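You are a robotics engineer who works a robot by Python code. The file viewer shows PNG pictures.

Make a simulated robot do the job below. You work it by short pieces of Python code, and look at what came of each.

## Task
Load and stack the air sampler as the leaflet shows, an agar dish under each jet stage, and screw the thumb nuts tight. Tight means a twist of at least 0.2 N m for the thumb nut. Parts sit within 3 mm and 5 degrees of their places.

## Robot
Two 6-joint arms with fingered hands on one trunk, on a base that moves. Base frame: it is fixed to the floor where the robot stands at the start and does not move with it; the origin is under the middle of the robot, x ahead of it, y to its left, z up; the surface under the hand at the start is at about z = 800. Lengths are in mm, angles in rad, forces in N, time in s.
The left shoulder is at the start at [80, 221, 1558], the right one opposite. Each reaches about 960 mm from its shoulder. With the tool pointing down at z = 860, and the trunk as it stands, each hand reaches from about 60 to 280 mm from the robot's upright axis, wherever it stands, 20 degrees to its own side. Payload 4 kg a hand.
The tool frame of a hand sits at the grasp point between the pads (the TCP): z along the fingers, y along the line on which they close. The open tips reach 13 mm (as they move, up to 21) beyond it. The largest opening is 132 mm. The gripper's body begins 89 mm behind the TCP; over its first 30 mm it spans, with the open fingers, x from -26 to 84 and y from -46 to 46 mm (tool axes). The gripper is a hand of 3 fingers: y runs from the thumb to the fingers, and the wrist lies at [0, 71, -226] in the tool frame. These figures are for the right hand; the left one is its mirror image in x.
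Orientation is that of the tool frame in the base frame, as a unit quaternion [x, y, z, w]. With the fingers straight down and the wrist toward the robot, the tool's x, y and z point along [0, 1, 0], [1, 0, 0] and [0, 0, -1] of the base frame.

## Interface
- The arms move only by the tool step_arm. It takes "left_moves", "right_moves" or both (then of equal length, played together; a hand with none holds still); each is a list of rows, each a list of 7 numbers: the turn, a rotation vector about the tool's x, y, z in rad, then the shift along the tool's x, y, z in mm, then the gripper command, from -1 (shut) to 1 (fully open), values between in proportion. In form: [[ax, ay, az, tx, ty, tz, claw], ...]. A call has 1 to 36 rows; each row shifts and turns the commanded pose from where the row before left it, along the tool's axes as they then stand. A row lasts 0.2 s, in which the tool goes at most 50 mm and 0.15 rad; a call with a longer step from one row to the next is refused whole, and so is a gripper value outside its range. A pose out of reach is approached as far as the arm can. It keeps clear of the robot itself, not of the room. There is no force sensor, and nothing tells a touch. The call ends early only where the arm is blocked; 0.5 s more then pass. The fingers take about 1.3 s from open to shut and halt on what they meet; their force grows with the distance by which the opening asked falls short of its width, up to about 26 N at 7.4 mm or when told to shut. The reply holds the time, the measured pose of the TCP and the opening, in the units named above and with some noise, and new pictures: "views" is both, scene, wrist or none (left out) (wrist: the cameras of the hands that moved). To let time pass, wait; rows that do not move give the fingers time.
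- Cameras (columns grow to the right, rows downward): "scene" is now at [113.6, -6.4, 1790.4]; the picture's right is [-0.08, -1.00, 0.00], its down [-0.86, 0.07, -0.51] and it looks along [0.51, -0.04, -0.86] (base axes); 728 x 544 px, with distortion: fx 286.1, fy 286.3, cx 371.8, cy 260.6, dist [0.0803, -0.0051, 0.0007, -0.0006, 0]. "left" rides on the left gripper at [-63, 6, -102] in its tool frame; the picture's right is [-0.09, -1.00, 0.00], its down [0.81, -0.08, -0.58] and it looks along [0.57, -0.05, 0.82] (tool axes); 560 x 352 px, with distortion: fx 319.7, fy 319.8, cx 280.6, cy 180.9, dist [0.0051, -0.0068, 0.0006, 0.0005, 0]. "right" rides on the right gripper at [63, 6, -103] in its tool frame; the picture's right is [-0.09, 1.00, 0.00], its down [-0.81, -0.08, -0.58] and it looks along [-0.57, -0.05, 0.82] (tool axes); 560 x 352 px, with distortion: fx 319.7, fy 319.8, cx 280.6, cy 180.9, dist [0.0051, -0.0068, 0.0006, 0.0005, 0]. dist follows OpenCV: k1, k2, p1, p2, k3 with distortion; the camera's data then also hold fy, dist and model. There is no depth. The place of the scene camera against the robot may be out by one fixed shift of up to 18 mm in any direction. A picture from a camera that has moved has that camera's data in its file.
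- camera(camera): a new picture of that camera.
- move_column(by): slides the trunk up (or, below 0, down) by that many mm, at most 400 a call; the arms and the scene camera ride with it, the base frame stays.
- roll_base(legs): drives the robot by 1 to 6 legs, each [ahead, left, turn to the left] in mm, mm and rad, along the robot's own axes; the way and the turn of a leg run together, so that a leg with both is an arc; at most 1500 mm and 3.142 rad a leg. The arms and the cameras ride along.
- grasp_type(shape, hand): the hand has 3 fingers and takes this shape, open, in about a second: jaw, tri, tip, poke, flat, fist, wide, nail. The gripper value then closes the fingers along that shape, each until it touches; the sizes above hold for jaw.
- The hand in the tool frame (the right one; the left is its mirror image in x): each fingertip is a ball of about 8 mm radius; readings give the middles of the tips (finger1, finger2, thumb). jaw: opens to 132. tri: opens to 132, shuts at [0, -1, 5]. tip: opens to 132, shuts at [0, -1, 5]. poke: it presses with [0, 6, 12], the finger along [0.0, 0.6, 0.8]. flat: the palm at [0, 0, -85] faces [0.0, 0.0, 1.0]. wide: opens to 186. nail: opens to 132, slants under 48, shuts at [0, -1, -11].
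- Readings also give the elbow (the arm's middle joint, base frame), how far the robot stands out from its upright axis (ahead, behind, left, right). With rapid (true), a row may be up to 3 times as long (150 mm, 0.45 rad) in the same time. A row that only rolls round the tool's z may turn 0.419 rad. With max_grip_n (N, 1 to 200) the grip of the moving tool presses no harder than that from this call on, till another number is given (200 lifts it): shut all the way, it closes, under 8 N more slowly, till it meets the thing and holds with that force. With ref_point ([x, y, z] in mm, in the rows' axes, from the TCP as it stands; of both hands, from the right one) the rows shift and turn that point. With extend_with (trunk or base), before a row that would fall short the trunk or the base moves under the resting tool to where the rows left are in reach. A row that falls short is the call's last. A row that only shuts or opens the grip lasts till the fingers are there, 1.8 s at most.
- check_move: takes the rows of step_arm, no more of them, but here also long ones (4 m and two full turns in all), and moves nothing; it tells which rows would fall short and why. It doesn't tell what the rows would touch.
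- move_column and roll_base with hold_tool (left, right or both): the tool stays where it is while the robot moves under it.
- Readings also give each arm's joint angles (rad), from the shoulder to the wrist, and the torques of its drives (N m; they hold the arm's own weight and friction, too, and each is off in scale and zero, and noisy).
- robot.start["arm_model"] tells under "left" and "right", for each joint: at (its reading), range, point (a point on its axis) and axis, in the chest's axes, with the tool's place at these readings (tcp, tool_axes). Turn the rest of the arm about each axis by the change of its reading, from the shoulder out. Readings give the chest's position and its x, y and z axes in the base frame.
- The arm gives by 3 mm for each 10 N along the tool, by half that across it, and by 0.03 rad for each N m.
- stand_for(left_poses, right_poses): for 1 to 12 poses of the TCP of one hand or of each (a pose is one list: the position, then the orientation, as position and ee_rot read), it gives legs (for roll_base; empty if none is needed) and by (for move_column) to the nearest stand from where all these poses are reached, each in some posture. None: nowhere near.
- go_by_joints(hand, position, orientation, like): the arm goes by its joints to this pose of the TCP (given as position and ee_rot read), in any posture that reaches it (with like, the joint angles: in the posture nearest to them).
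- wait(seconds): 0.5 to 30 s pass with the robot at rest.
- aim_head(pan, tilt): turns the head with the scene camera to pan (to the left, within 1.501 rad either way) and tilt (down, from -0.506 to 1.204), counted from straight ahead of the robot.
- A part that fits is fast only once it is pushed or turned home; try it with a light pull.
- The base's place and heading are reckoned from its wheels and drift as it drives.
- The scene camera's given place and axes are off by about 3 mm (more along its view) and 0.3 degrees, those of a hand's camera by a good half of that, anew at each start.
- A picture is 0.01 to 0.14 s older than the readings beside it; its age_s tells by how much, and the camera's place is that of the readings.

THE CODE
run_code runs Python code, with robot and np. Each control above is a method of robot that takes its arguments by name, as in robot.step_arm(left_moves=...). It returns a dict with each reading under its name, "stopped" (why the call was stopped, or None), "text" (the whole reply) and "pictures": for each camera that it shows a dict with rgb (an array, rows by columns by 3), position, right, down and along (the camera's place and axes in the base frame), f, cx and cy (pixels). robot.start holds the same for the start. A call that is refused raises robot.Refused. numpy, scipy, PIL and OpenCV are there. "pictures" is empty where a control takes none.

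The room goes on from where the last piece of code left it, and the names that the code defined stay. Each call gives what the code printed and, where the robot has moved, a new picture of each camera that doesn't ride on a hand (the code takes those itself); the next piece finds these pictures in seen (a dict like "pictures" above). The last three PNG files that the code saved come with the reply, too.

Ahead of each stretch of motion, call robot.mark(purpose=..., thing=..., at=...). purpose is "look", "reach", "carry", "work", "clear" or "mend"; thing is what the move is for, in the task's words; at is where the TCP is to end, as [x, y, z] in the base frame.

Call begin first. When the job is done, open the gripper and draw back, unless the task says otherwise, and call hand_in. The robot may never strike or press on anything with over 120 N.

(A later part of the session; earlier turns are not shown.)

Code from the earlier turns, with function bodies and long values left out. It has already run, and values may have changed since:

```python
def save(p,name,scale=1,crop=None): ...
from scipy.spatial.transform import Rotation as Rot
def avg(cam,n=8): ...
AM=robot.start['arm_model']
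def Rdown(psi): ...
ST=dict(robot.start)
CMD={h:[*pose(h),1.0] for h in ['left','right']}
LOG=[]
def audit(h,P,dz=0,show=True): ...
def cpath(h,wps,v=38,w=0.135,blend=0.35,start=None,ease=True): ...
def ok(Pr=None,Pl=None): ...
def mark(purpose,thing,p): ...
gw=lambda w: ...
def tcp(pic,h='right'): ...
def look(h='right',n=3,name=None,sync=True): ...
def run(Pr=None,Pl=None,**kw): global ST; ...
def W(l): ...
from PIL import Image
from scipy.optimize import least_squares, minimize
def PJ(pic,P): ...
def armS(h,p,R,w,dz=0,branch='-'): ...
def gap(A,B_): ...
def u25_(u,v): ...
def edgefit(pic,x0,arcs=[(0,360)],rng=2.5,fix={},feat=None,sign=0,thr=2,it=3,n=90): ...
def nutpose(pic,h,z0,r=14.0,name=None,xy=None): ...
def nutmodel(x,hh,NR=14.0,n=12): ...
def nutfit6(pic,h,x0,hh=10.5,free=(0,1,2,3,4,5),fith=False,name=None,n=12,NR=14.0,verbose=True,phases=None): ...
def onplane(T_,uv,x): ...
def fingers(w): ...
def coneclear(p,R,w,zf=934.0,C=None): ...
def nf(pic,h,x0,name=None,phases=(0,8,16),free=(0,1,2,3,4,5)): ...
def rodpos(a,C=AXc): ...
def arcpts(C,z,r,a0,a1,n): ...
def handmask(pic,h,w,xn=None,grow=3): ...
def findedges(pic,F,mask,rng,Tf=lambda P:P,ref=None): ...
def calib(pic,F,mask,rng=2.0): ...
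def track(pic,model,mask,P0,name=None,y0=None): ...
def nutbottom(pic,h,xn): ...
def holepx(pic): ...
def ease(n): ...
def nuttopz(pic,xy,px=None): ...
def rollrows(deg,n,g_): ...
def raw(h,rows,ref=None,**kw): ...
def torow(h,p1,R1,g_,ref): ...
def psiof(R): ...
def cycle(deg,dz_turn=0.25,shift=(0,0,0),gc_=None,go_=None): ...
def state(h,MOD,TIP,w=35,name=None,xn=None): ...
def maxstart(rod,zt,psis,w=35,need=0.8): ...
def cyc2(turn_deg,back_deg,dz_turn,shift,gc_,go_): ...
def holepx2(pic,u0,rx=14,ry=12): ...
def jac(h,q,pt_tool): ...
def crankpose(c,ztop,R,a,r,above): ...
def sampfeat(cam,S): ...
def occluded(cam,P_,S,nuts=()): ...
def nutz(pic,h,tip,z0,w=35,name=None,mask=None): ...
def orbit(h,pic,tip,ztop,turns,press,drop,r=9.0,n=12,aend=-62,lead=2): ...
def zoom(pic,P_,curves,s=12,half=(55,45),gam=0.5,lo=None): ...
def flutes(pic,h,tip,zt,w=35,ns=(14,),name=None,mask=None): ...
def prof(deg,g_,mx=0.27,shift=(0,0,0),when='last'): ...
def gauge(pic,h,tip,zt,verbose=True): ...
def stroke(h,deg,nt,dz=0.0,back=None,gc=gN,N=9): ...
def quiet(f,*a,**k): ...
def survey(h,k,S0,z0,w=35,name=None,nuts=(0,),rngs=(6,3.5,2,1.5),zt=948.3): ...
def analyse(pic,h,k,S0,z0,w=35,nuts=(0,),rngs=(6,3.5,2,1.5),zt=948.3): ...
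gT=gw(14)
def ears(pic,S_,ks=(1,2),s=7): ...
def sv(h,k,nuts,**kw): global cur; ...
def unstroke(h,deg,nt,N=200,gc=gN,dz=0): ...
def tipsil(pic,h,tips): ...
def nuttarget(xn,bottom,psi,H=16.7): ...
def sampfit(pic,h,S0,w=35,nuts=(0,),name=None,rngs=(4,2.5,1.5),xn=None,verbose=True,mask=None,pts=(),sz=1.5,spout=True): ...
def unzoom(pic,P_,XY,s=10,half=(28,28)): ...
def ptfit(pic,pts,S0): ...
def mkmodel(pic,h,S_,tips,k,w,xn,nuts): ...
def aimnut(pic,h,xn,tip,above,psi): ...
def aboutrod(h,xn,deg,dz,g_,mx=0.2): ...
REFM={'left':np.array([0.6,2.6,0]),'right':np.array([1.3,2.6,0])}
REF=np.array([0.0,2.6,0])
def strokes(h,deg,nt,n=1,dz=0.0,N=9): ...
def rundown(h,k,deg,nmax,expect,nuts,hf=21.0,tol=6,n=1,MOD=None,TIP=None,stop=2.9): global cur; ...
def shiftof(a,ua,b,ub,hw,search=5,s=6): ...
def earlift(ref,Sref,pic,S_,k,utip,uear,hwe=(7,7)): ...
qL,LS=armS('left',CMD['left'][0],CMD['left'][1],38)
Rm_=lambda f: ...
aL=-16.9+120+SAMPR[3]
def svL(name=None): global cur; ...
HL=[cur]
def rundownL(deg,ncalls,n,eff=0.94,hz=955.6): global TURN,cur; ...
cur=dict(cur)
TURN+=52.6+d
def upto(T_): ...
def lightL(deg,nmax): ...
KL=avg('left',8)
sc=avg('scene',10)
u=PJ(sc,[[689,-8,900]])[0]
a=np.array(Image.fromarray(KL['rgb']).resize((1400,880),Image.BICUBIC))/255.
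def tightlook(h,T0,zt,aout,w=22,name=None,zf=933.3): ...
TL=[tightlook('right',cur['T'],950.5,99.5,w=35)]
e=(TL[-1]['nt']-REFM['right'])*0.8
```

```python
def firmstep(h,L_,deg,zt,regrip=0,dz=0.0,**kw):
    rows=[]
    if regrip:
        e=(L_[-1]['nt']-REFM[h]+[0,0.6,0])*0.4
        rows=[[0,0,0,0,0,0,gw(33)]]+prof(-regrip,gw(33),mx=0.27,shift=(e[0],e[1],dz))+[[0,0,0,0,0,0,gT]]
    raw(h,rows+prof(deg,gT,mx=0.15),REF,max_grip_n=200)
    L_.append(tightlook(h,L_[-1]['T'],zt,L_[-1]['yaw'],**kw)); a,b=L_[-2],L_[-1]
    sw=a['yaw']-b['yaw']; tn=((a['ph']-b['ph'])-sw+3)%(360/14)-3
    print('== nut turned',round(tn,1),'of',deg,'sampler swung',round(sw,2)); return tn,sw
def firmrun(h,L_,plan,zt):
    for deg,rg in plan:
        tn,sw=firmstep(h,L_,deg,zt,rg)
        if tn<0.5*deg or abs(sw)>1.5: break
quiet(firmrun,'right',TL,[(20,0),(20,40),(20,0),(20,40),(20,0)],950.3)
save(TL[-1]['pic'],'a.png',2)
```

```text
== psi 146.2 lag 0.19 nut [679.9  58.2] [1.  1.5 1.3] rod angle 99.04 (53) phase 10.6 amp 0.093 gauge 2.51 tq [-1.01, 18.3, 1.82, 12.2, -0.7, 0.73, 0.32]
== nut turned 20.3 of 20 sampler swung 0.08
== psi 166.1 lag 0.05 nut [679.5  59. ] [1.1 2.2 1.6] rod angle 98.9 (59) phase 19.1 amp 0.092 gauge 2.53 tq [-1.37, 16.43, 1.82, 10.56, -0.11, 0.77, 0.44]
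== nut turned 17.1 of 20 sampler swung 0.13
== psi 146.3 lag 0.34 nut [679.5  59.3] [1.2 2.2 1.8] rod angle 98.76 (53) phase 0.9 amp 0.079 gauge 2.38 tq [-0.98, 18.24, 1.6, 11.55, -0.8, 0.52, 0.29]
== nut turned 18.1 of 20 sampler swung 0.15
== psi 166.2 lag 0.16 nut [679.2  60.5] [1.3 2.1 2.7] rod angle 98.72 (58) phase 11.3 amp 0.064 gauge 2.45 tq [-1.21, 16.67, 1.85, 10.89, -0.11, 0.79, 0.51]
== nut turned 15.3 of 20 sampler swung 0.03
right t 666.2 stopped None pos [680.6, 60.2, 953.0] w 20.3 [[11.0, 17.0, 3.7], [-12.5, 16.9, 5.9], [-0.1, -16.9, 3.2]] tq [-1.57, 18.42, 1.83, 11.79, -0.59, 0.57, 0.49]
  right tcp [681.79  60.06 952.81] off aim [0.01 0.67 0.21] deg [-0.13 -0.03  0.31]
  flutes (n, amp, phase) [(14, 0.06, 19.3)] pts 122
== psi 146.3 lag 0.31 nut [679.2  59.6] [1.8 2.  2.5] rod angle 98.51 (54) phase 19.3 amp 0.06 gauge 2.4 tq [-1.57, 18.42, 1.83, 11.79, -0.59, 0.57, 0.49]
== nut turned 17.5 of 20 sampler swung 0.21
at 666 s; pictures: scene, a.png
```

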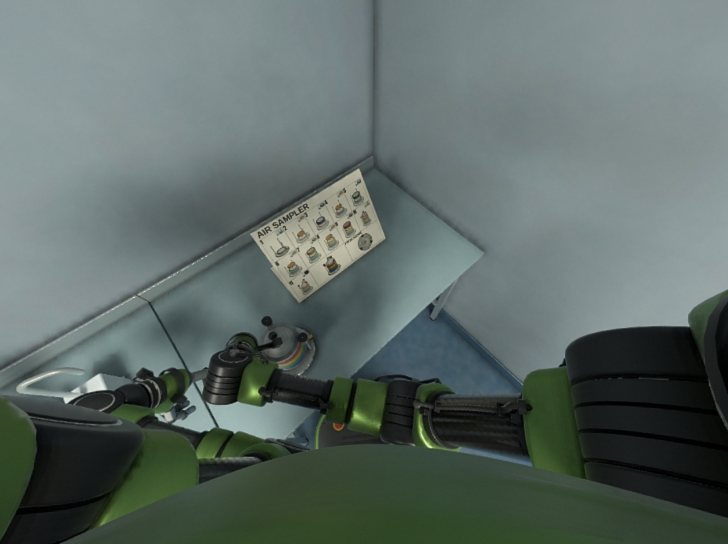

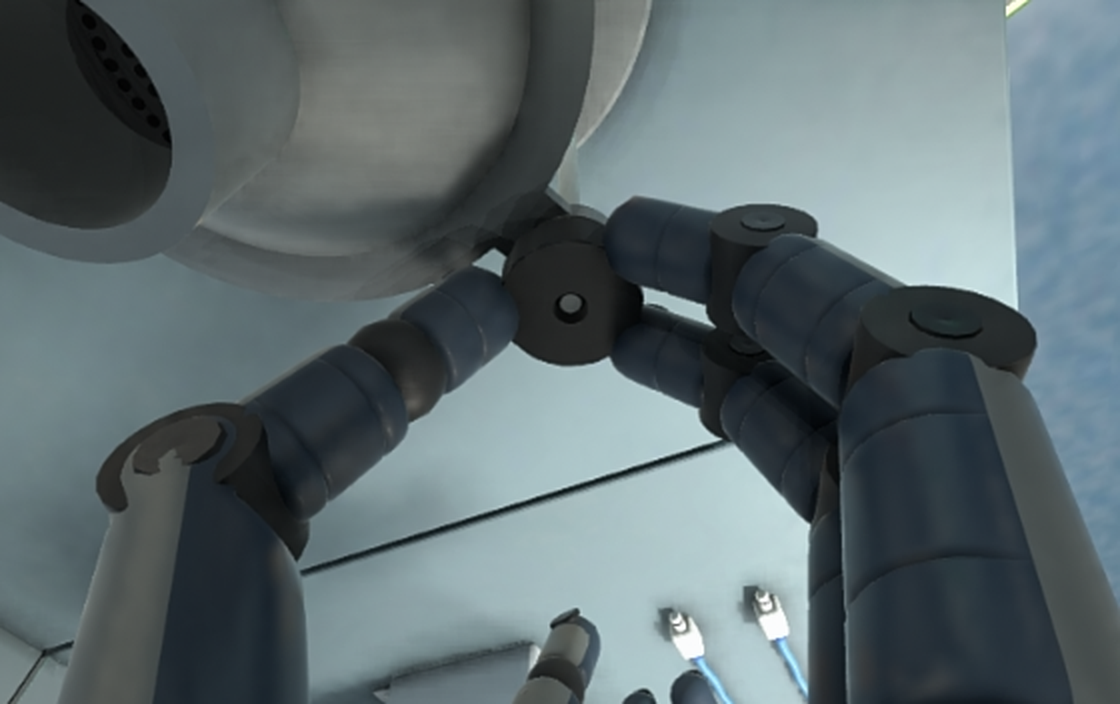

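```python
def frames(h,q):
    m=AM[h]; R=np.eye(3); t=np.zeros(3); out=[]
    for i in range(7):
        a=np.array(m['axis'][i],float); p=np.array(m['point'][i],float); pw=R@p+t
        if np.linalg.norm(a)<.5: out.append((pw,np.zeros(3),R.copy())); continue
        a/=np.linalg.norm(a); aw=R@a; Ri=Rot.from_rotvec(a*(q[i]-m['at'][i])).as_matrix(); t=R@(p-Ri@p)+t; R=R@Ri; out.append((pw,aw,R.copy()))
    return out
def greg(h,q,j):
    Fr=frames(h,q); pj,aj,_=Fr[j]; z=np.array([0,0,1.]); row=[1.0]
    for i in range(j,7):
        if i==2: continue
        row+=[aj@np.cross(Fr[i][2][:,k],z) for k in range(3)]
    return np.array(row)
GM={}
for h in ('left','right'):
    D=[(np.array(l[h+'_joint angles']),np.array(l[h+'_joint torques'])) for l in LOG if h+'_joint torques' in l]
    GM[h]={}
    for j in (0,1,3,4,5,6):
        A=np.array([greg(h,q,j) if j else [1.0] for q,_ in D]); b=np.array([t[j] for _,t in D]); s0=[.3,.5,0,.4,.06,.06,.05][j]
        r=least_squares(lambda c:np.r_[(A@c-b)/s0,c/(30 if j<4 else 3)],np.zeros(A.shape[1]),loss='soft_l1'); GM[h][j]=(r.x,1.48*np.median(np.abs(A@r.x-b)))
    print(h,len(D),{j:round(v[1],3) for j,v in GM[h].items()})
def twist(h,q=None,tq=None,verbose=True):
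    q=np.array(ST[h+'_joint angles'] if q is None else q); tq=np.array(ST[h+'_joint torques'] if tq is None else tq); I=[0,1,3,4,5,6]
    d=np.array([tq[j]-(greg(h,q,j) if j else np.ones(1))@GM[h][j][0] for j in I]); sg=np.array([max(GM[h][j][1],0.03) for j in I])
    J=jac(h,q,np.array([0,2.6,5.]))[I]; Pr=np.diag(np.array([6,6,8,.08,.08,1.0])**2); Kk=Pr@J.T@np.linalg.inv(J@Pr@J.T+np.diag(sg**2)); w=Kk@d; C=Pr-Kk@J@Pr
    if verbose: print('== force',np.round(w[:3],1),'twist %.2f +- %.2f'%(w[5],np.sqrt(C[5,5])),'d',np.round(d,2))
    return w[5]
print(ST['right_joint angles']); twist('right'); print(np.round(jac('right',np.array(ST['right_joint angles']),np.array([0,2.6,5.])),2))
```

```text
left 121 {0: np.float64(0.477), 1: np.float64(0.561), 3: np.float64(0.415), 4: np.float64(0.079), 5: np.float64(0.066), 6: np.float64(0.078)}
right 121 {0: np.float64(0.198), 1: np.float64(0.35), 3: np.float64(0.307), 4: np.float64(0.044), 5: np.float64(0.06), 6: np.float64(0.054)}
[-1.29, 0.279, 0.0, 1.412, -0.588, -1.299, -2.124]
== force [-1.1  1.  -5.5] twist 0.31 +- 0.06 d [-0.69  2.95  2.12 -0.13  0.12  0.34]
[[ 0.34 -0.4   0.   -0.    0.    1.  ]
 [-0.48 -0.33 -0.52  0.56 -0.83  0.  ]
 [ 0.    0.    0.    0.    0.    0.  ]
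 [-0.19 -0.13 -0.38  0.56 -0.83  0.  ]
 [-0.14  0.19  0.06 -0.82 -0.56 -0.12]
 [-0.19 -0.12 -0.04  0.53 -0.65 -0.55]
 [-0.1  -0.   -0.   -0.   -0.64  0.77]]
at 666 s; pictures: none, as the robot has not moved
```

```python
def firmrun(h,L_,plan,zt,lim=0.42):
    for deg,rg,dz in plan:
        tn,sw=firmstep(h,L_,deg,zt,rg,dz); M=twist(h)
        if tn<0.5*deg or abs(sw)>1.5 or M>lim: break
quiet(firmrun,'right',TL,[(20,40,1.3),(20,0,0)],950.2)
```

```text
== psi 166.3 lag 0.33 nut [679.7  59.1] [0.8 2.3 1.1] rod angle 98.4 (60) phase 7.6 amp 0.103 gauge 2.42 tq [-1.06, 15.33, 1.86, 9.67, -0.19, 0.65, 0.52]
== nut turned 11.6 of 20 sampler swung 0.11
== force [-1.2 -0.6  0.8] twist 0.35 +- 0.07 d [-0.18  0.46 -0.38  0.12  0.06  0.37]
right t 672.7 stopped None pos [679.3, 58.6, 951.9] w 19.8 [[12.5, 16.6, 3.5], [-12.0, 18.0, 5.1], [-0.3, -15.2, 3.0]] tq [-1.47, 15.89, 1.88, 8.73, -0.08, 0.51, 0.66]
  right tcp [681.14  59.1  951.16] off aim [-0.65 -0.09 -0.14] deg [-0.39 -0.42  0.6 ]
  flutes (n, amp, phase) [(14, 0.062, 17.5)] pts 130
== psi 146.6 lag 0.6 nut [678.8  59.6] [0.9 2.2 0.9] rod angle 98.55 (50) phase 17.5 amp 0.062 gauge 2.33 tq [-1.47, 15.89, 1.88, 8.73, -0.08, 0.51, 0.66]
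== nut turned 16.0 of 20 sampler swung -0.14
== force [-2.3  0.3  1.9] twist 0.42 +- 0.06 d [-0.59  0.48 -0.95  0.38  0.06  0.51]
at 673 s; pictures: scene
```

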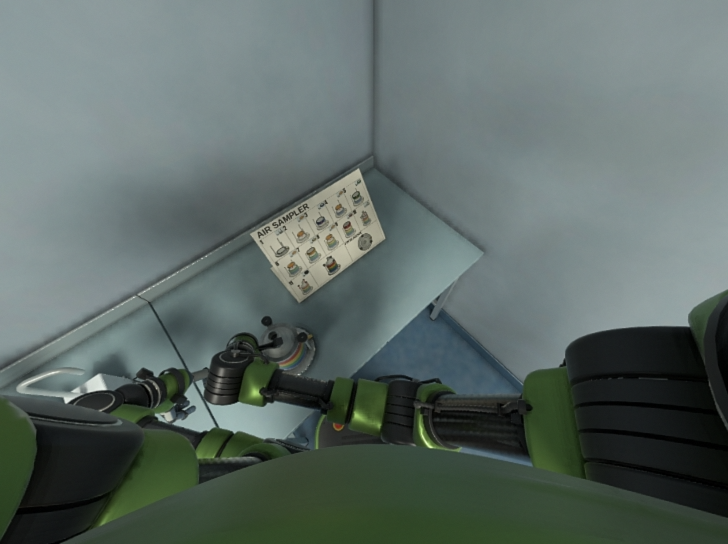

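```python
CC=np.array([690.3,-9.6]); RPn=[rodpos(-16.9+120*k-4.2,CC) for k in range(3)]; print(RPn)
pc,Rc,g=CMD['right']; R1=Rdown(171); p1=np.r_[RPn[2],953.5]-R1@REFM['right']
P=[(pc,Rc,gw(33))]
P+=cpath('right',W([(pc+[-1,1,24],Rdown(147),gw(36),12),(np.array([640,42,998.]),Rdown(151),gw(38),22),(np.array([614,-4,1000.]),Rdown(159),gw(38),24),(p1+[-3,-1,26],Rdown(170),gw(38),22),(p1,R1,gw(38),10)]),start=P[0])
print(len(P),[round(coneclear(p_,R_,38,937,CC)) for p_,R_,g_ in P],min(gap(LS,armS('right',p_,R_,38)[1])[0] for p_,R_,g_ in P))
def nutclear(p,R,w,c):
    S=fingers(w); X=p+S[:,:3]@R.T; return (np.hypot(np.maximum(np.hypot(X[:,0]-c[0],X[:,1]-c[1])-13.7,0),np.maximum(X[:,2]-954,0))-S[:,3]).min()
print([round(min(nutclear(p_,R_,66*(g_+1),c) for c in RPn),1) for p_,R_,g_ in P])
if ok(P):
    mark('reach','thumb nut',p1); run(P)
    cur=dict(S=np.r_[CC,-0.8,-4.2],z=951.0); o=sv('right',2,(0,1,2),w=38,name='a.png',rngs=(4,2.5,1.5)); twist('right')
    TR=[tightlook('right',o['t'][2],951.0,223.1+o['S'][3],w=38)]
```

```text
[array([754.67, -34.44]), array([679.62,  58.57]), array([636.6 , -52.93])]
15 [3, 6, 14, 21, 15, 12, 11, 13, 14, 15, 19, 20, 14, 8, 5] 38
[np.float64(2.3), np.float64(2.7), np.float64(4.6), np.float64(11.4), np.float64(20.1), np.float64(31.2), np.float64(44.9), np.float64(48.8), np.float64(35.9), np.float64(25.3), np.float64(17.9), np.float64(12.5), np.float64(6.5), np.float64(4.9), np.float64(4.6)]
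right t 677.1 read [638.6 -51.2 953. ] w 36.3 tips [[11.7, 26.2, 6.4], [-12.3, 25.8, 5.3], [-0.7, -27.8, 4.1]]
  right tcp [639.9  -52.   952.71] off aim [ 0.53  0.05 -0.79] deg [-0.1  -0.07 -0.  ]
  flutes (n, amp, phase) [(14, 0.156, 15.5)] pts 232
  psi 171.0 sampler [690.8 -10.   -1.1  -3.4] nut [638.1 -53.6] in tool [1.86 1.57 1.43] tcp over flange 18.7 gauge 2.98 phase 15.5
== force [ 0.1 -0.6  1.3] twist -0.12 +- 0.07 d [ 0.29 -0.32 -0.35  0.1   0.07 -0.07]
  right tcp [639.9  -52.   952.71] off aim [ 0.53  0.05 -0.79] deg [-0.1  -0.07 -0.  ]
  flutes (n, amp, phase) [(14, 0.155, 15.7)] pts 231
== psi 171.0 lag -0.0 nut [638.1 -53.4] [1.7 1.6 1.7] rod angle -140.5 (82) phase 15.7 amp 0.155 gauge 2.98 tq [-0.59, 11.33, 1.92, 9.86, -0.05, 0.77, 0.09]
at 677 s; pictures: scene, a.png
```

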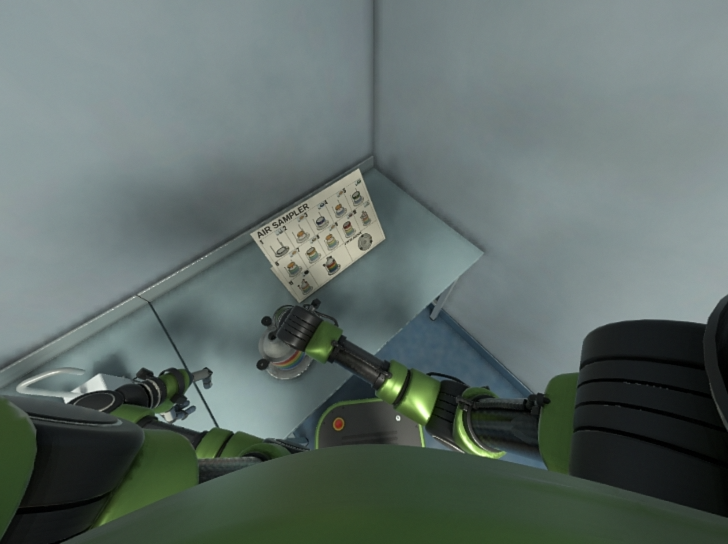

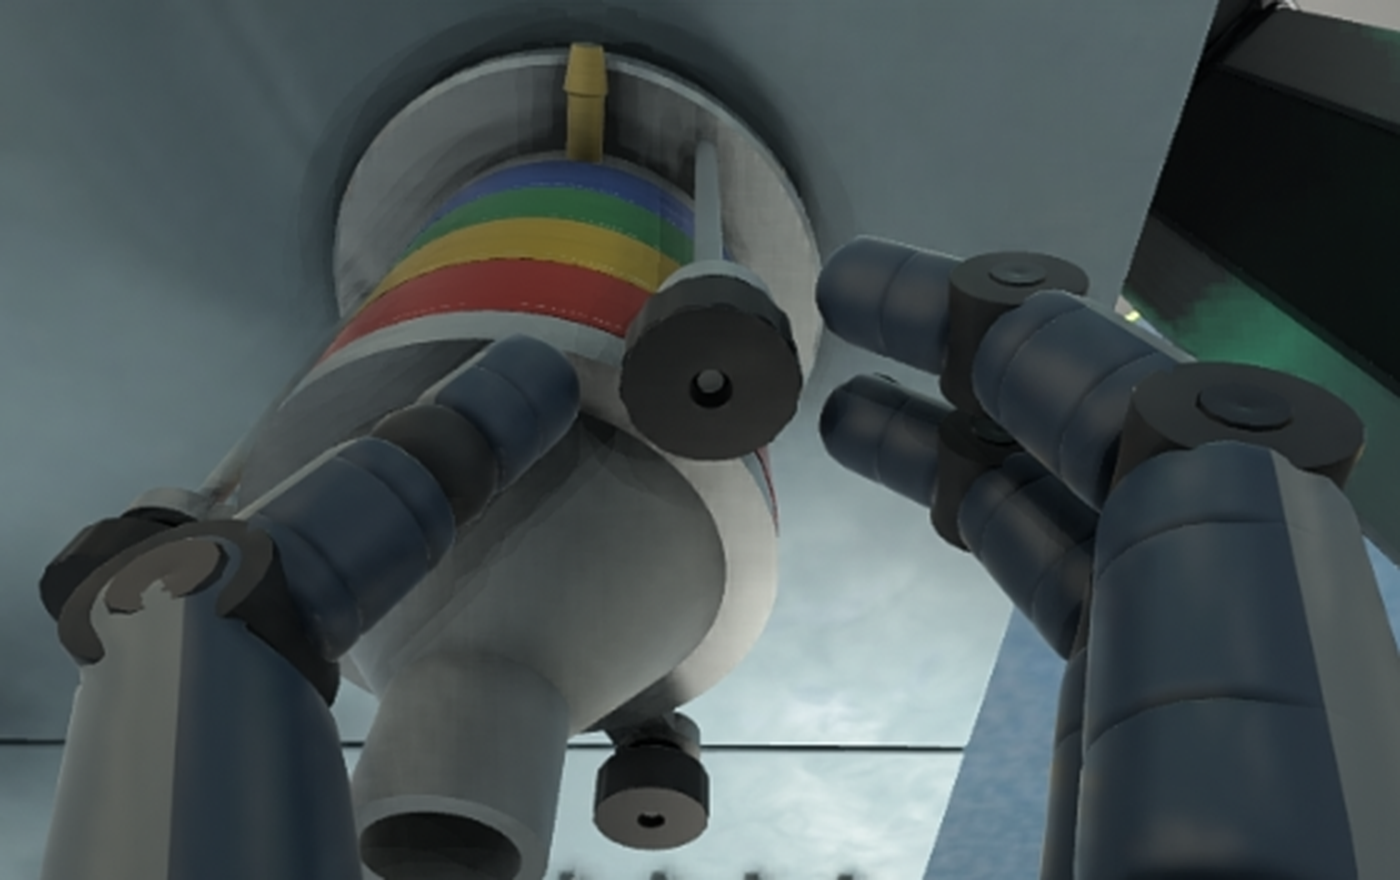

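```python
e=(TR[-1]['nt']-REFM['right'])*0.7; mark('work','thumb nut',CMD['right'][0])
raw('right',[[0,0,0,e[0],e[1],0.5,gw(31)],[0,0,0,0,0,0,gT]]+prof(22,gT,mx=0.15),REF,max_grip_n=200)
TR.append(tightlook('right',TR[-1]['T'],951.0,TR[-1]['yaw'])); print((TR[-2]['ph']-TR[-1]['ph'])%25.71); M=twist('right')
if M<0.3 and abs(TR[-1]['yaw']-TR[-2]['yaw'])<1.5: quiet(firmrun,'right',TR,[(22,0,0),(22,44,0),(22,0,0),(22,44,0),(22,0,0)],950.7,0.36)
save(TR[-1]['pic'],'a.png',2)
```

```text
right t 679.2 stopped None pos [638.1, -53.3, 951.7] w 22.0 [[11.4, 16.6, 4.4], [-12.2, 17.7, 4.5], [0.2, -15.7, 1.3]] tq [-0.35, 13.76, 1.79, 10.4, -1.09, 0.81, 0.12]
  right tcp [639.1  -53.29 950.97] off aim [-0.62  0.08 -2.03] deg [-0.11 -0.26  0.29]
  flutes (n, amp, phase) [(14, 0.189, 25.1)] pts 122
== psi 149.3 lag 0.29 nut [636.8 -52.6] [ 0.6  2.4 -0. ] rod angle -141.06 (21) phase 25.1 amp 0.189 gauge 2.86 tq [-0.35, 13.76, 1.79, 10.4, -1.09, 0.81, 0.12]
16.31
== force [ 0.8 -2.1 -1.8] twist 0.13 +- 0.07 d [ 0.53  1.78  0.43 -0.74  0.25 -0.03]
== psi 127.1 lag 0.11 nut [637.1 -53.1] [0.3 2.5 1. ] rod angle -140.5 (13) phase 3.1 amp 0.224 gauge 2.81 tq [-0.5, 16.6, 1.57, 13.2, -1.38, 1.17, 0.44]
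== nut turned 22.6 of 22 sampler swung -0.56
== force [-1.5 -2.4 -6.9] twist 0.12 +- 0.06 d [ 0.38  3.83  3.61 -0.88  0.76  0.28]
== psi 149.3 lag 0.34 nut [637.8 -53.9] [1.6 2.6 0.8] rod angle -141.17 (20) phase 9.0 amp 0.24 gauge 2.52 tq [-0.55, 15.14, 1.6, 12.13, -1.2, 1.01, 0.2]
== nut turned 19.1 of 22 sampler swung 0.67
== force [ 0.5 -1.8 -5.5] twist 0.18 +- 0.07 d [ 0.33  3.08  2.18 -0.85  0.45  0.04]
== psi 127.2 lag 0.17 nut [638.1 -52.3] [1.1 2.2 1.1] rod angle -140.38 (12) phase 12.8 amp 0.286 gauge 2.59 tq [-0.67, 13.74, 1.99, 10.02, -1.09, 0.1, 0.09]
== nut turned 22.7 of 22 sampler swung -0.79
== force [ 1.6 -0.1 -3.4] twist 0.15 +- 0.06 d [ 0.21  1.01  0.43 -0.59 -0.31 -0.06]
== psi 149.4 lag 0.43 nut [636. -54.] [1.1 2.  1.1] rod angle -141.1 (22) phase 20.2 amp 0.255 gauge 2.41 tq [-0.3, 13.51, 1.81, 10.62, -0.99, 0.64, 0.21]
== nut turned 17.6 of 22 sampler swung 0.72
== force [ 0.9 -1.3 -2.3] twist 0.24 +- 0.07 d [ 0.58  1.53  0.65 -0.64  0.08  0.06]
right t 692.0 stopped None pos [636.1, -52.6, 953.2] w 21.1 [[12.2, 16.0, 5.2], [-11.8, 17.4, 5.5], [0.2, -15.7, 1.3]] tq [0.18, 13.84, 1.7, 10.11, -1.55, 0.29, 0.12]
  right tcp [637.64 -53.68 952.22] off aim [-1.29 -0.09 -0.78] deg [-0.26  0.03  0.39]
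  flutes (n, amp, phase) [(14, 0.238, 24.4)] pts 130
== psi 127.4 lag 0.39 nut [635.7 -52.5] [0.8 2.1 1.5] rod angle -140.4 (12) phase 24.4 amp 0.238 gauge 2.44 tq [0.18, 13.84, 1.7, 10.11, -1.55, 0.29, 0.12]
== nut turned 22.2 of 22 sampler swung -0.7
== force [ 1.7 -2.3 -2.9] twist 0.19 +- 0.06 d [ 1.06  1.11  0.52 -1.05 -0.12 -0.04]
at 692 s; pictures: scene, a.png
```

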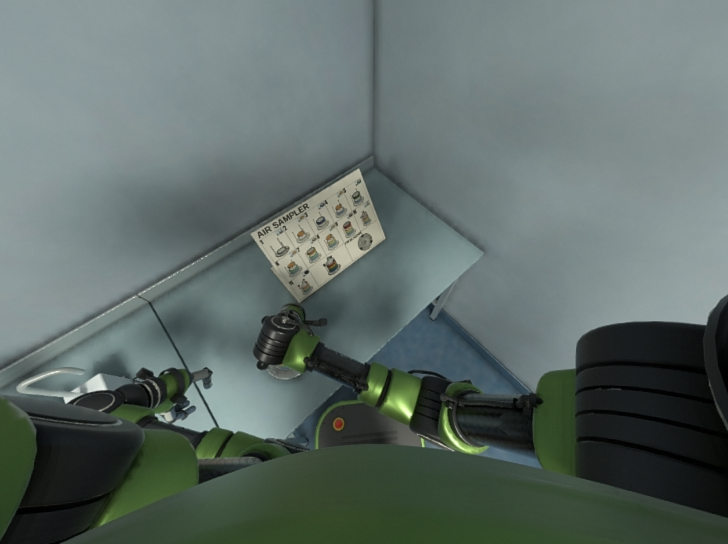

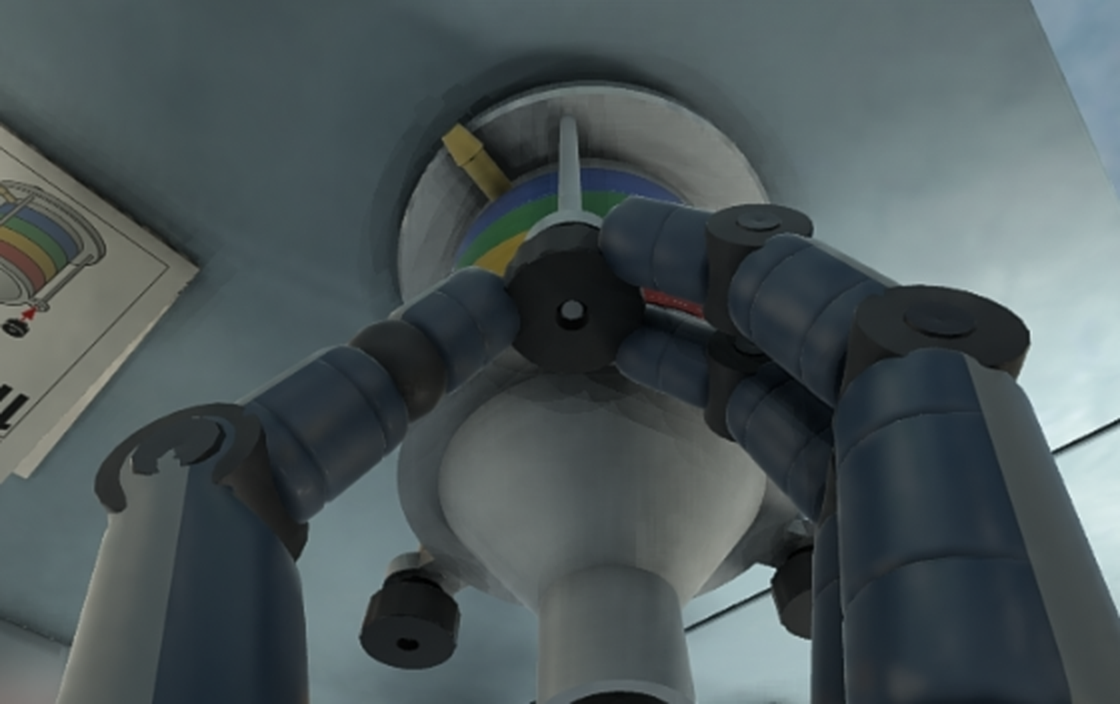

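```python
quiet(firmrun,'right',TR,[(22,44,0.5),(22,0,0),(22,44,0),(22,0,0)],950.5,0.38)
save(TR[-1]['pic'],'a.png',2)
```

```text
right t 696.4 stopped None pos [638.0, -53.0, 951.7] w 20.9 [[12.0, 16.1, 3.6], [-12.2, 17.5, 4.8], [-0.3, -15.4, 3.2]] tq [-2.08, 13.21, 1.63, 10.48, 0.25, 0.45, 0.69]
  right tcp [639.36 -53.99 952.38] off aim [-0.24 -1.34 -0.12] deg [-0.3  -0.07  0.51]
  flutes (n, amp, phase) [(14, 0.158, 13.2)] pts 126
== psi 149.5 lag 0.51 nut [637.2 -52.5] [-0.2  2.6  1.9] rod angle -141.07 (22) phase 13.2 amp 0.158 gauge 2.58 tq [-2.08, 13.21, 1.63, 10.48, 0.25, 0.45, 0.69]
== nut turned 10.5 of 22 sampler swung 0.67
== force [-2.5  2.2 -2.1] twist 0.41 +- 0.07 d [-1.2   1.19  0.52  0.6  -0.11  0.54]
at 696 s; pictures: scene, a.png
```

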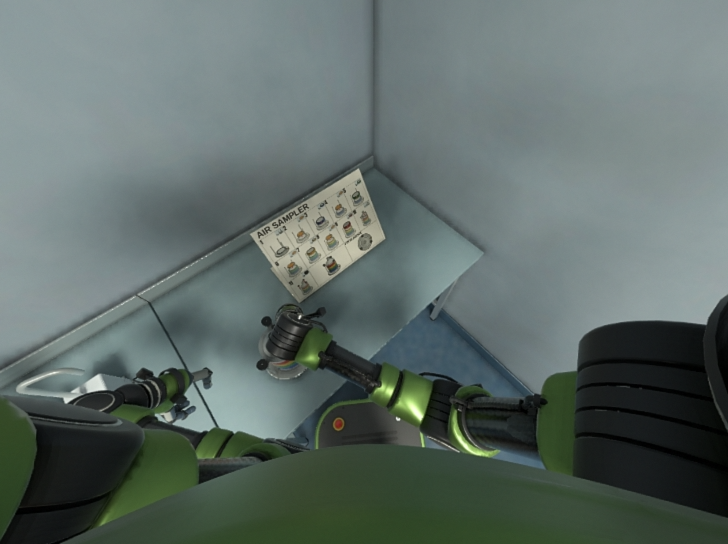

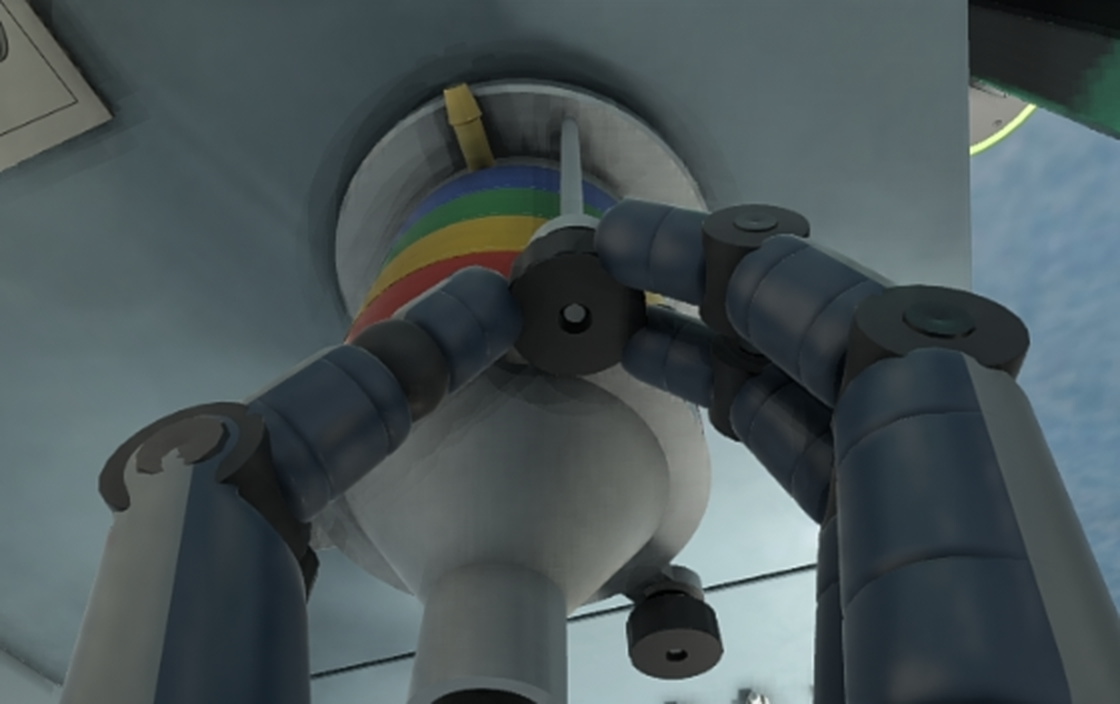

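```python
quiet(firmrun,'right',TR,[(22,0,0)],950.5,0.38)
S_,t_=sampfit(TR[-1]['pic'],'right',[690.8,-10,-1,-3.5],w=22,nuts=(0,1,2),xn=np.r_[TR[-1]['nt'],0,0,0],name='a.png')
```

```text
right t 697.8 stopped None pos [636.8, -55.1, 953.3] w 20.9 [[11.1, 15.1, 3.8], [-12.2, 17.5, 4.8], [-0.3, -15.4, 3.2]] tq [-1.94, 14.44, 1.67, 10.37, -0.05, 0.39, 0.7]
  right tcp [638.09 -54.78 951.91] off aim [-0.84 -1.39 -0.59] deg [-0.43 -0.27  0.38]
  flutes (n, amp, phase) [(14, 0.15, 16.5)] pts 128
== psi 127.4 lag 0.38 nut [636.6 -52.8] [-0.   2.5  1.4] rod angle -140.28 (13) phase 16.5 amp 0.15 gauge 2.47 tq [-1.94, 14.44, 1.67, 10.37, -0.05, 0.39, 0.7]
== nut turned -2.5 of 22 sampler swung -0.79
== force [-2.2  2.2 -2.2] twist 0.46 +- 0.06 d [-1.06  1.75  0.79  0.45 -0.02  0.55]

  sampler [687.67 -11.15   0.72  -4.02] tilt [ 0.71 -1.03] {0: (12, -0.22), 1: (2, -0.06), 4: (43, 0.07), 5: (4, 0.03), 14: (12, -0.02), 15: (12, -0.04)} []
at 698 s; pictures: scene, a.png
```

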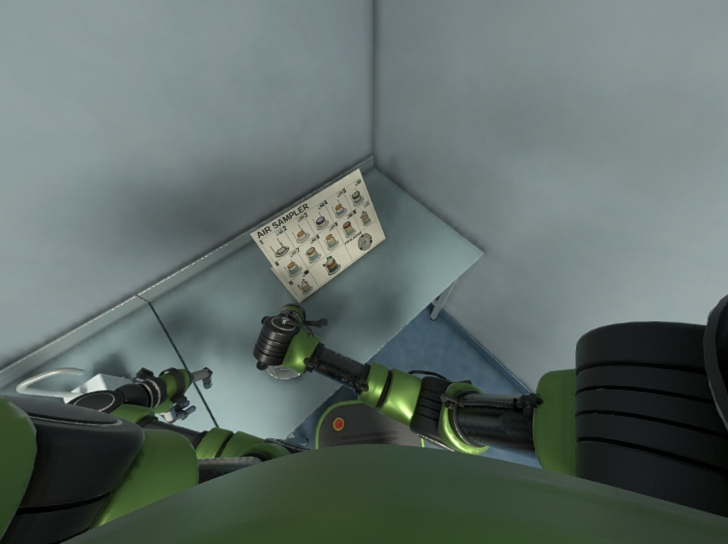

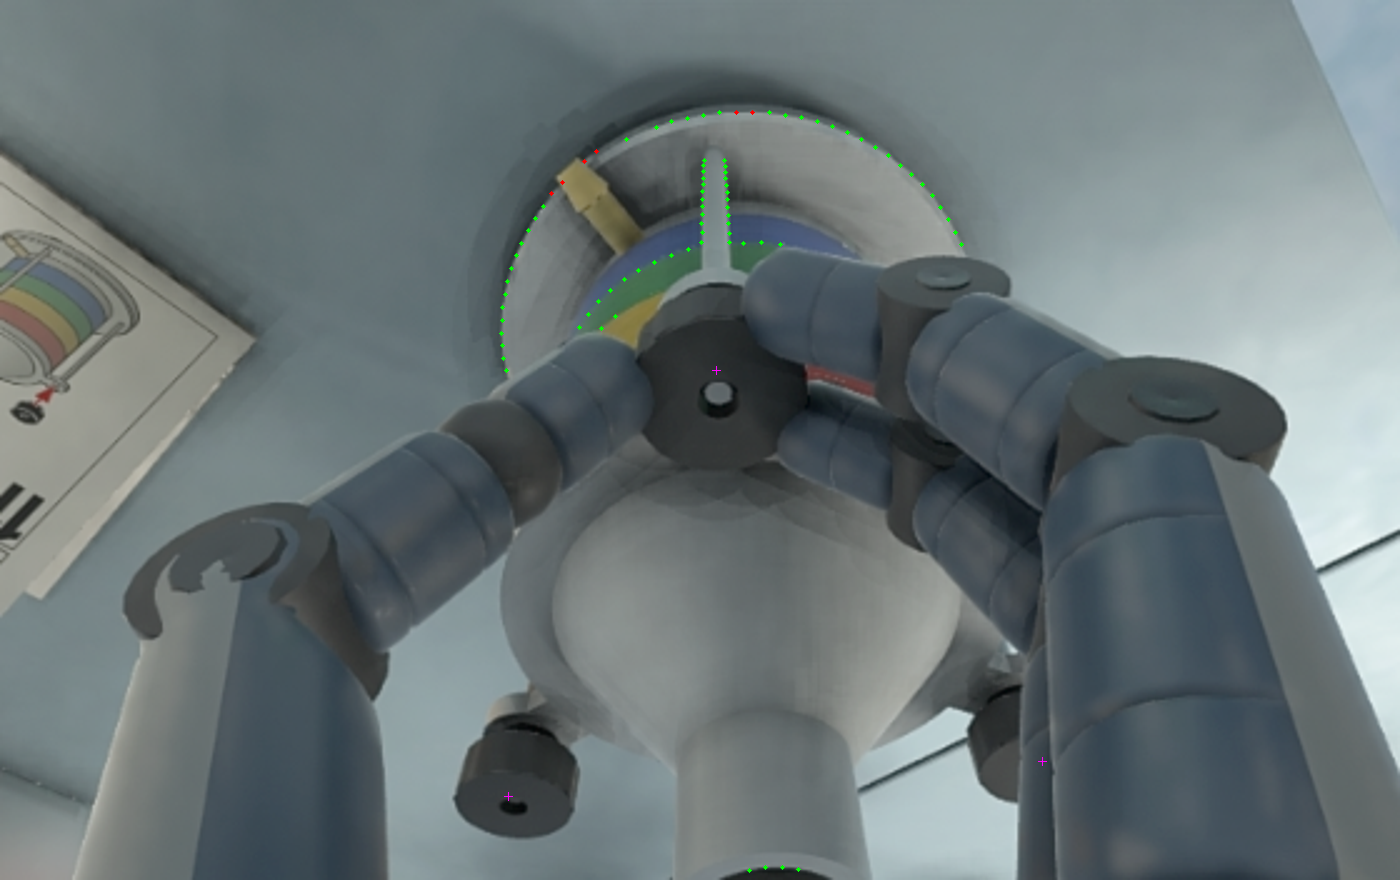

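```python
pc,Rc,g=CMD['right']; pr_end=np.array([560,-215,1030.])
Pr=[(pc,Rc,gw(36))]; Pr+=cpath('right',W([(pc+[-2,-2,28],Rc,gw(40),13),(np.array([600,-120,1010.]),Rdown(126),gw(50),26),(pr_end,Rdown(122),gw(60),26)]),start=Pr[0])
pl,Rl,gl=CMD['left']; RF_=Rdown(80); pf=np.r_[754.2,-32.3,953.4]-RF_@REFM['left']
Pl=[(pl,Rl,gl)]; Pl+=cpath('left',W([(np.array([785,95,985.]),Rdown(86),gw(38),32),(pf+[8,6,32],RF_,gw(38),30),(pf+[0,0,14],RF_,gw(38),12),(pf,RF_,gw(38),8)]))
n=max(len(Pr),len(Pl)); Pr+=[Pr[-1]]*(n-len(Pr)); Pl+=[Pl[-1]]*(n-len(Pl)); print(n)
print([gap(armS('left',a[0],a[1],38)[1],armS('right',b[0],b[1],50)[1])[0] for a,b in zip(Pl,Pr)])
CL_=np.array([689.3,-8.3]); RPl=[rodpos(-16.9+120*k-3.7,CL_) for k in range(3)]
print([round(coneclear(p_,R_,38,938,CL_)) for p_,R_,g_ in Pl]); print([round(min(nutclear(p_,R_,38,c) for c in RPl),1) for p_,R_,g_ in Pl]); print([round(min(nutclear(p_,R_,66*(g_+1),c) for c in RPn),1) for p_,R_,g_ in Pr])
audit('right',Pr[4:])
if ok(Pr,Pl):
    mark('reach','thumb nut',pf); run(Pr,Pl)
    cur=dict(S=np.r_[CL_,0,-3.7],z=950.8); o=sv('left',0,(0,1,2),w=38,name='a.png',rngs=(4,2.5,1.5)); twist('left')
    TFs=[tightlook('left',o['t'][0],950.8,-16.9+o['S'][3],w=38,zf=934.0)]
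```

```text
15
[104, 107, 114, 121, 131, 146, 163, 177, 179, 184, 190, 193, 192, 192, 192]
[111, 106, 96, 85, 76, 65, 53, 44, 41, 36, 28, 19, 10, 5, 3]
[np.float64(96.8), np.float64(93.6), np.float64(87.7), np.float64(83.8), np.float64(83.5), np.float64(76.4), np.float64(55.6), np.float64(33.5), np.float64(20.1), np.float64(18.3), np.float64(15.1), np.float64(9.4), np.float64(5.3), np.float64(5.1), np.float64(5.1)]
[np.float64(3.9), np.float64(4.4), np.float64(7.6), np.float64(14.7), np.float64(23.6), np.float64(37.4), np.float64(56.0), np.float64(76.4), np.float64(97.9), np.float64(121.2), np.float64(139.1), np.float64(146.0), np.float64(146.0), np.float64(146.0), np.float64(146.0)]
right 11 rows; joint margin 0.51 (j6) max dq 0.07 {'rods': 26, 'stack': 45, 'spout': 53, 'cone1': 49, 'cone2': 51, 'nutR': 23}
right t 702.0 read [ 558.9 -214.8 1029.3] w 58.9 tips [[12.4, 37.8, 6.0], [-11.7, 36.7, 5.9], [0.0, -38.3, 4.4]]
left t 702.0 read [757.1 -35.3 953.5] w 37.6 tips [[-11.8, 27.5, 5.3], [11.9, 26.8, 4.5], [-0.5, -28.5, 4.8]]
  left tcp [756.57 -35.93 954.88] off aim [ 2.23 -0.97  1.48] deg [ 0.18  0.42 -0.02]
  flutes (n, amp, phase) [(14, 0.131, 9.0)] pts 204
  psi 80.0 sampler [689.2  -7.7  -0.5  -3.6] nut [753.9 -31.9] in tool [3.25 3.49 4.39] tcp over flange 20.9 gauge 2.22 phase 9.0
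== force [-0.1 -0.6  0.2] twist 0.08 +- 0.08 d [-1.08  0.07  0.17  0.05  0.03 -0.07]
  left tcp [756.57 -35.93 954.88] off aim [ 2.23 -0.97  1.48] deg [ 0.18  0.42 -0.02]
  flutes (n, amp, phase) [(14, 0.124, 9.3)] pts 206
== psi 80.0 lag -0.02 nut [754.1 -31.9] [3.1 3.5 4.1] rod angle -20.88 (34) phase 9.3 amp 0.124 gauge 2.3 tq [-0.27, 7.73, 1.41, 9.31, -0.11, 0.46, 0.25]
at 702 s; pictures: scene, a.png
```

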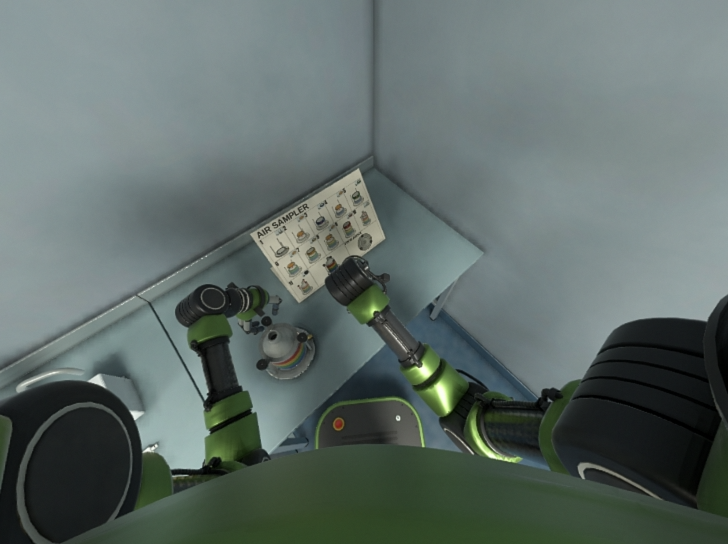

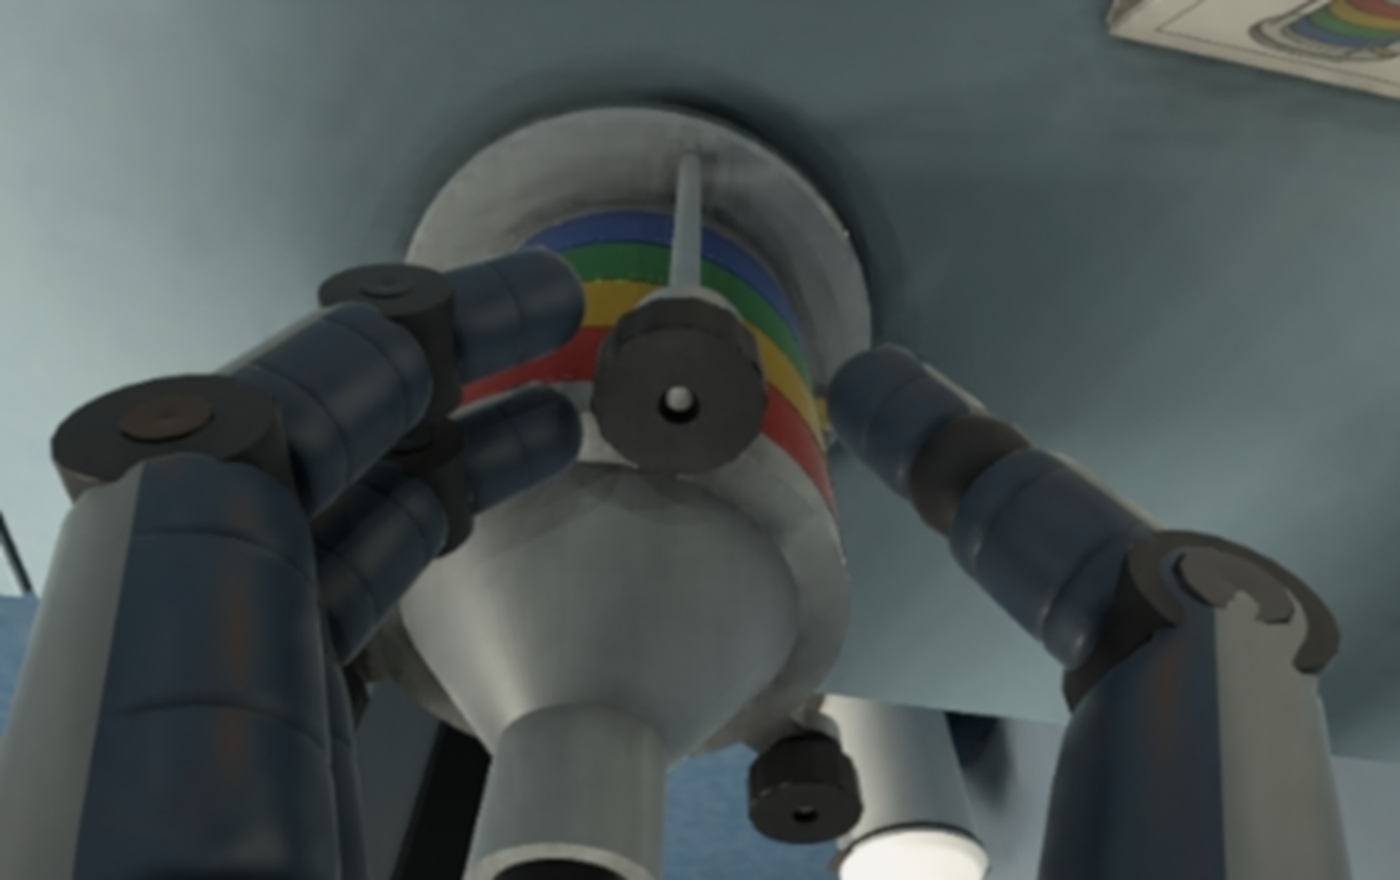

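```python
e=(TFs[-1]['nt']-REFM['left'])*0.9; mark('work','thumb nut',CMD['left'][0])
raw('left',[[0,0,0,e[0],e[1],1.2,gw(31)],[0,0,0,0,0,0,gT]]+prof(19,gT,mx=0.15),REF,max_grip_n=200)
TFs.append(tightlook('left',TFs[-1]['T'],950.6,TFs[-1]['yaw'],zf=934.0)); print((TFs[-2]['ph']-TFs[-1]['ph'])%25.71); M=twist('left')
def firmrun(h,L_,plan,zt,lim=0.42,**kw):
    for deg,rg,dz in plan:
        tn,sw=firmstep(h,L_,deg,zt,rg,dz,**kw); M=twist(h)
        if tn<0.4*deg or abs(sw)>1.5 or M>lim: break
if M<0.4 and abs(TFs[-1]['yaw']-TFs[-2]['yaw'])<1.5: quiet(firmrun,'left',TFs,[(19,0,0),(19,38,0),(19,0,0)],950.5,0.42,zf=934.0)
save(TFs[-1]['pic'],'a.png',2)
```

```text
left t 705.0 stopped None pos [753.2, -33.9, 953.0] w 20.6 [[-12.2, 16.3, 3.7], [12.0, 14.9, 4.6], [-0.5, -13.6, 1.1]] tq [0.46, 11.38, 2.63, 9.23, -0.01, 0.5, 0.2]
  left tcp [752.46 -34.47 952.95] off aim [ 1.   -0.98  0.75] deg [0.3  0.01 0.  ]
  flutes (n, amp, phase) [(14, 0.148, 20.6)] pts 105
== psi 61.0 lag 0.0 nut [753.8 -32.1] [-0.1  2.7  2.4] rod angle -19.85 (3) phase 20.6 amp 0.148 gauge 1.99 tq [0.46, 11.38, 2.63, 9.23, -0.01, 0.5, 0.2]
14.41
== force [-1.2 -0.1 -1.8] twist 0.09 +- 0.08 d [-0.35  2.74  0.16  0.11  0.17 -0.12]
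== psi 42.4 lag 0.44 nut [754.1 -32.3] [0.4 2.5 3.2] rod angle -20.06 (31) phase 2.9 amp 0.088 gauge 2.06 tq [-0.51, 13.23, 2.24, 10.34, 0.16, 0.76, -0.04]
== nut turned 17.5 of 19 sampler swung 0.22
== force [-3.1 -0.1 -3.2] twist 0.15 +- 0.08 d [-1.32  3.35  1.48  0.32  0.53 -0.36]
== psi 61.1 lag 0.12 nut [751.4 -31.2] [1.4 3.1 3.2] rod angle -20.32 (3) phase 8.4 amp 0.08 gauge 1.95 tq [1.42, 12.81, 2.55, 10.55, 0.14, 0.79, -0.01]
== nut turned 20.0 of 19 sampler swung 0.26
== force [-2.6  0.3 -4.7] twist 0.15 +- 0.08 d [ 0.61  4.12  1.48  0.26  0.46 -0.33]
left t 712.1 stopped None pos [752.2, -33.8, 951.8] w 20.7 [[-12.0, 16.4, 3.7], [11.6, 17.9, 5.2], [-0.4, -15.7, 3.0]] tq [0.97, 14.3, 1.92, 10.11, -0.2, 0.7, -0.01]
  left tcp [752.24 -33.81 953.03] off aim [ 1.29 -1.04  0.83] deg [0.47 0.34 0.06]
  flutes (n, amp, phase) [(14, 0.099, 18.4)] pts 105
== psi 42.1 lag 0.06 nut [753.6 -31.2] [1.  2.8 2.5] rod angle -20.2 (32) phase 18.4 amp 0.099 gauge 1.84 tq [0.97, 14.3, 1.92, 10.11, -0.2, 0.7, -0.01]
== nut turned 15.8 of 19 sampler swung -0.11
== force [-2.8  2.  -4. ] twist 0.15 +- 0.08 d [ 0.16  4.33  1.25 -0.04  0.48 -0.33]
at 712 s; pictures: scene, a.png
```

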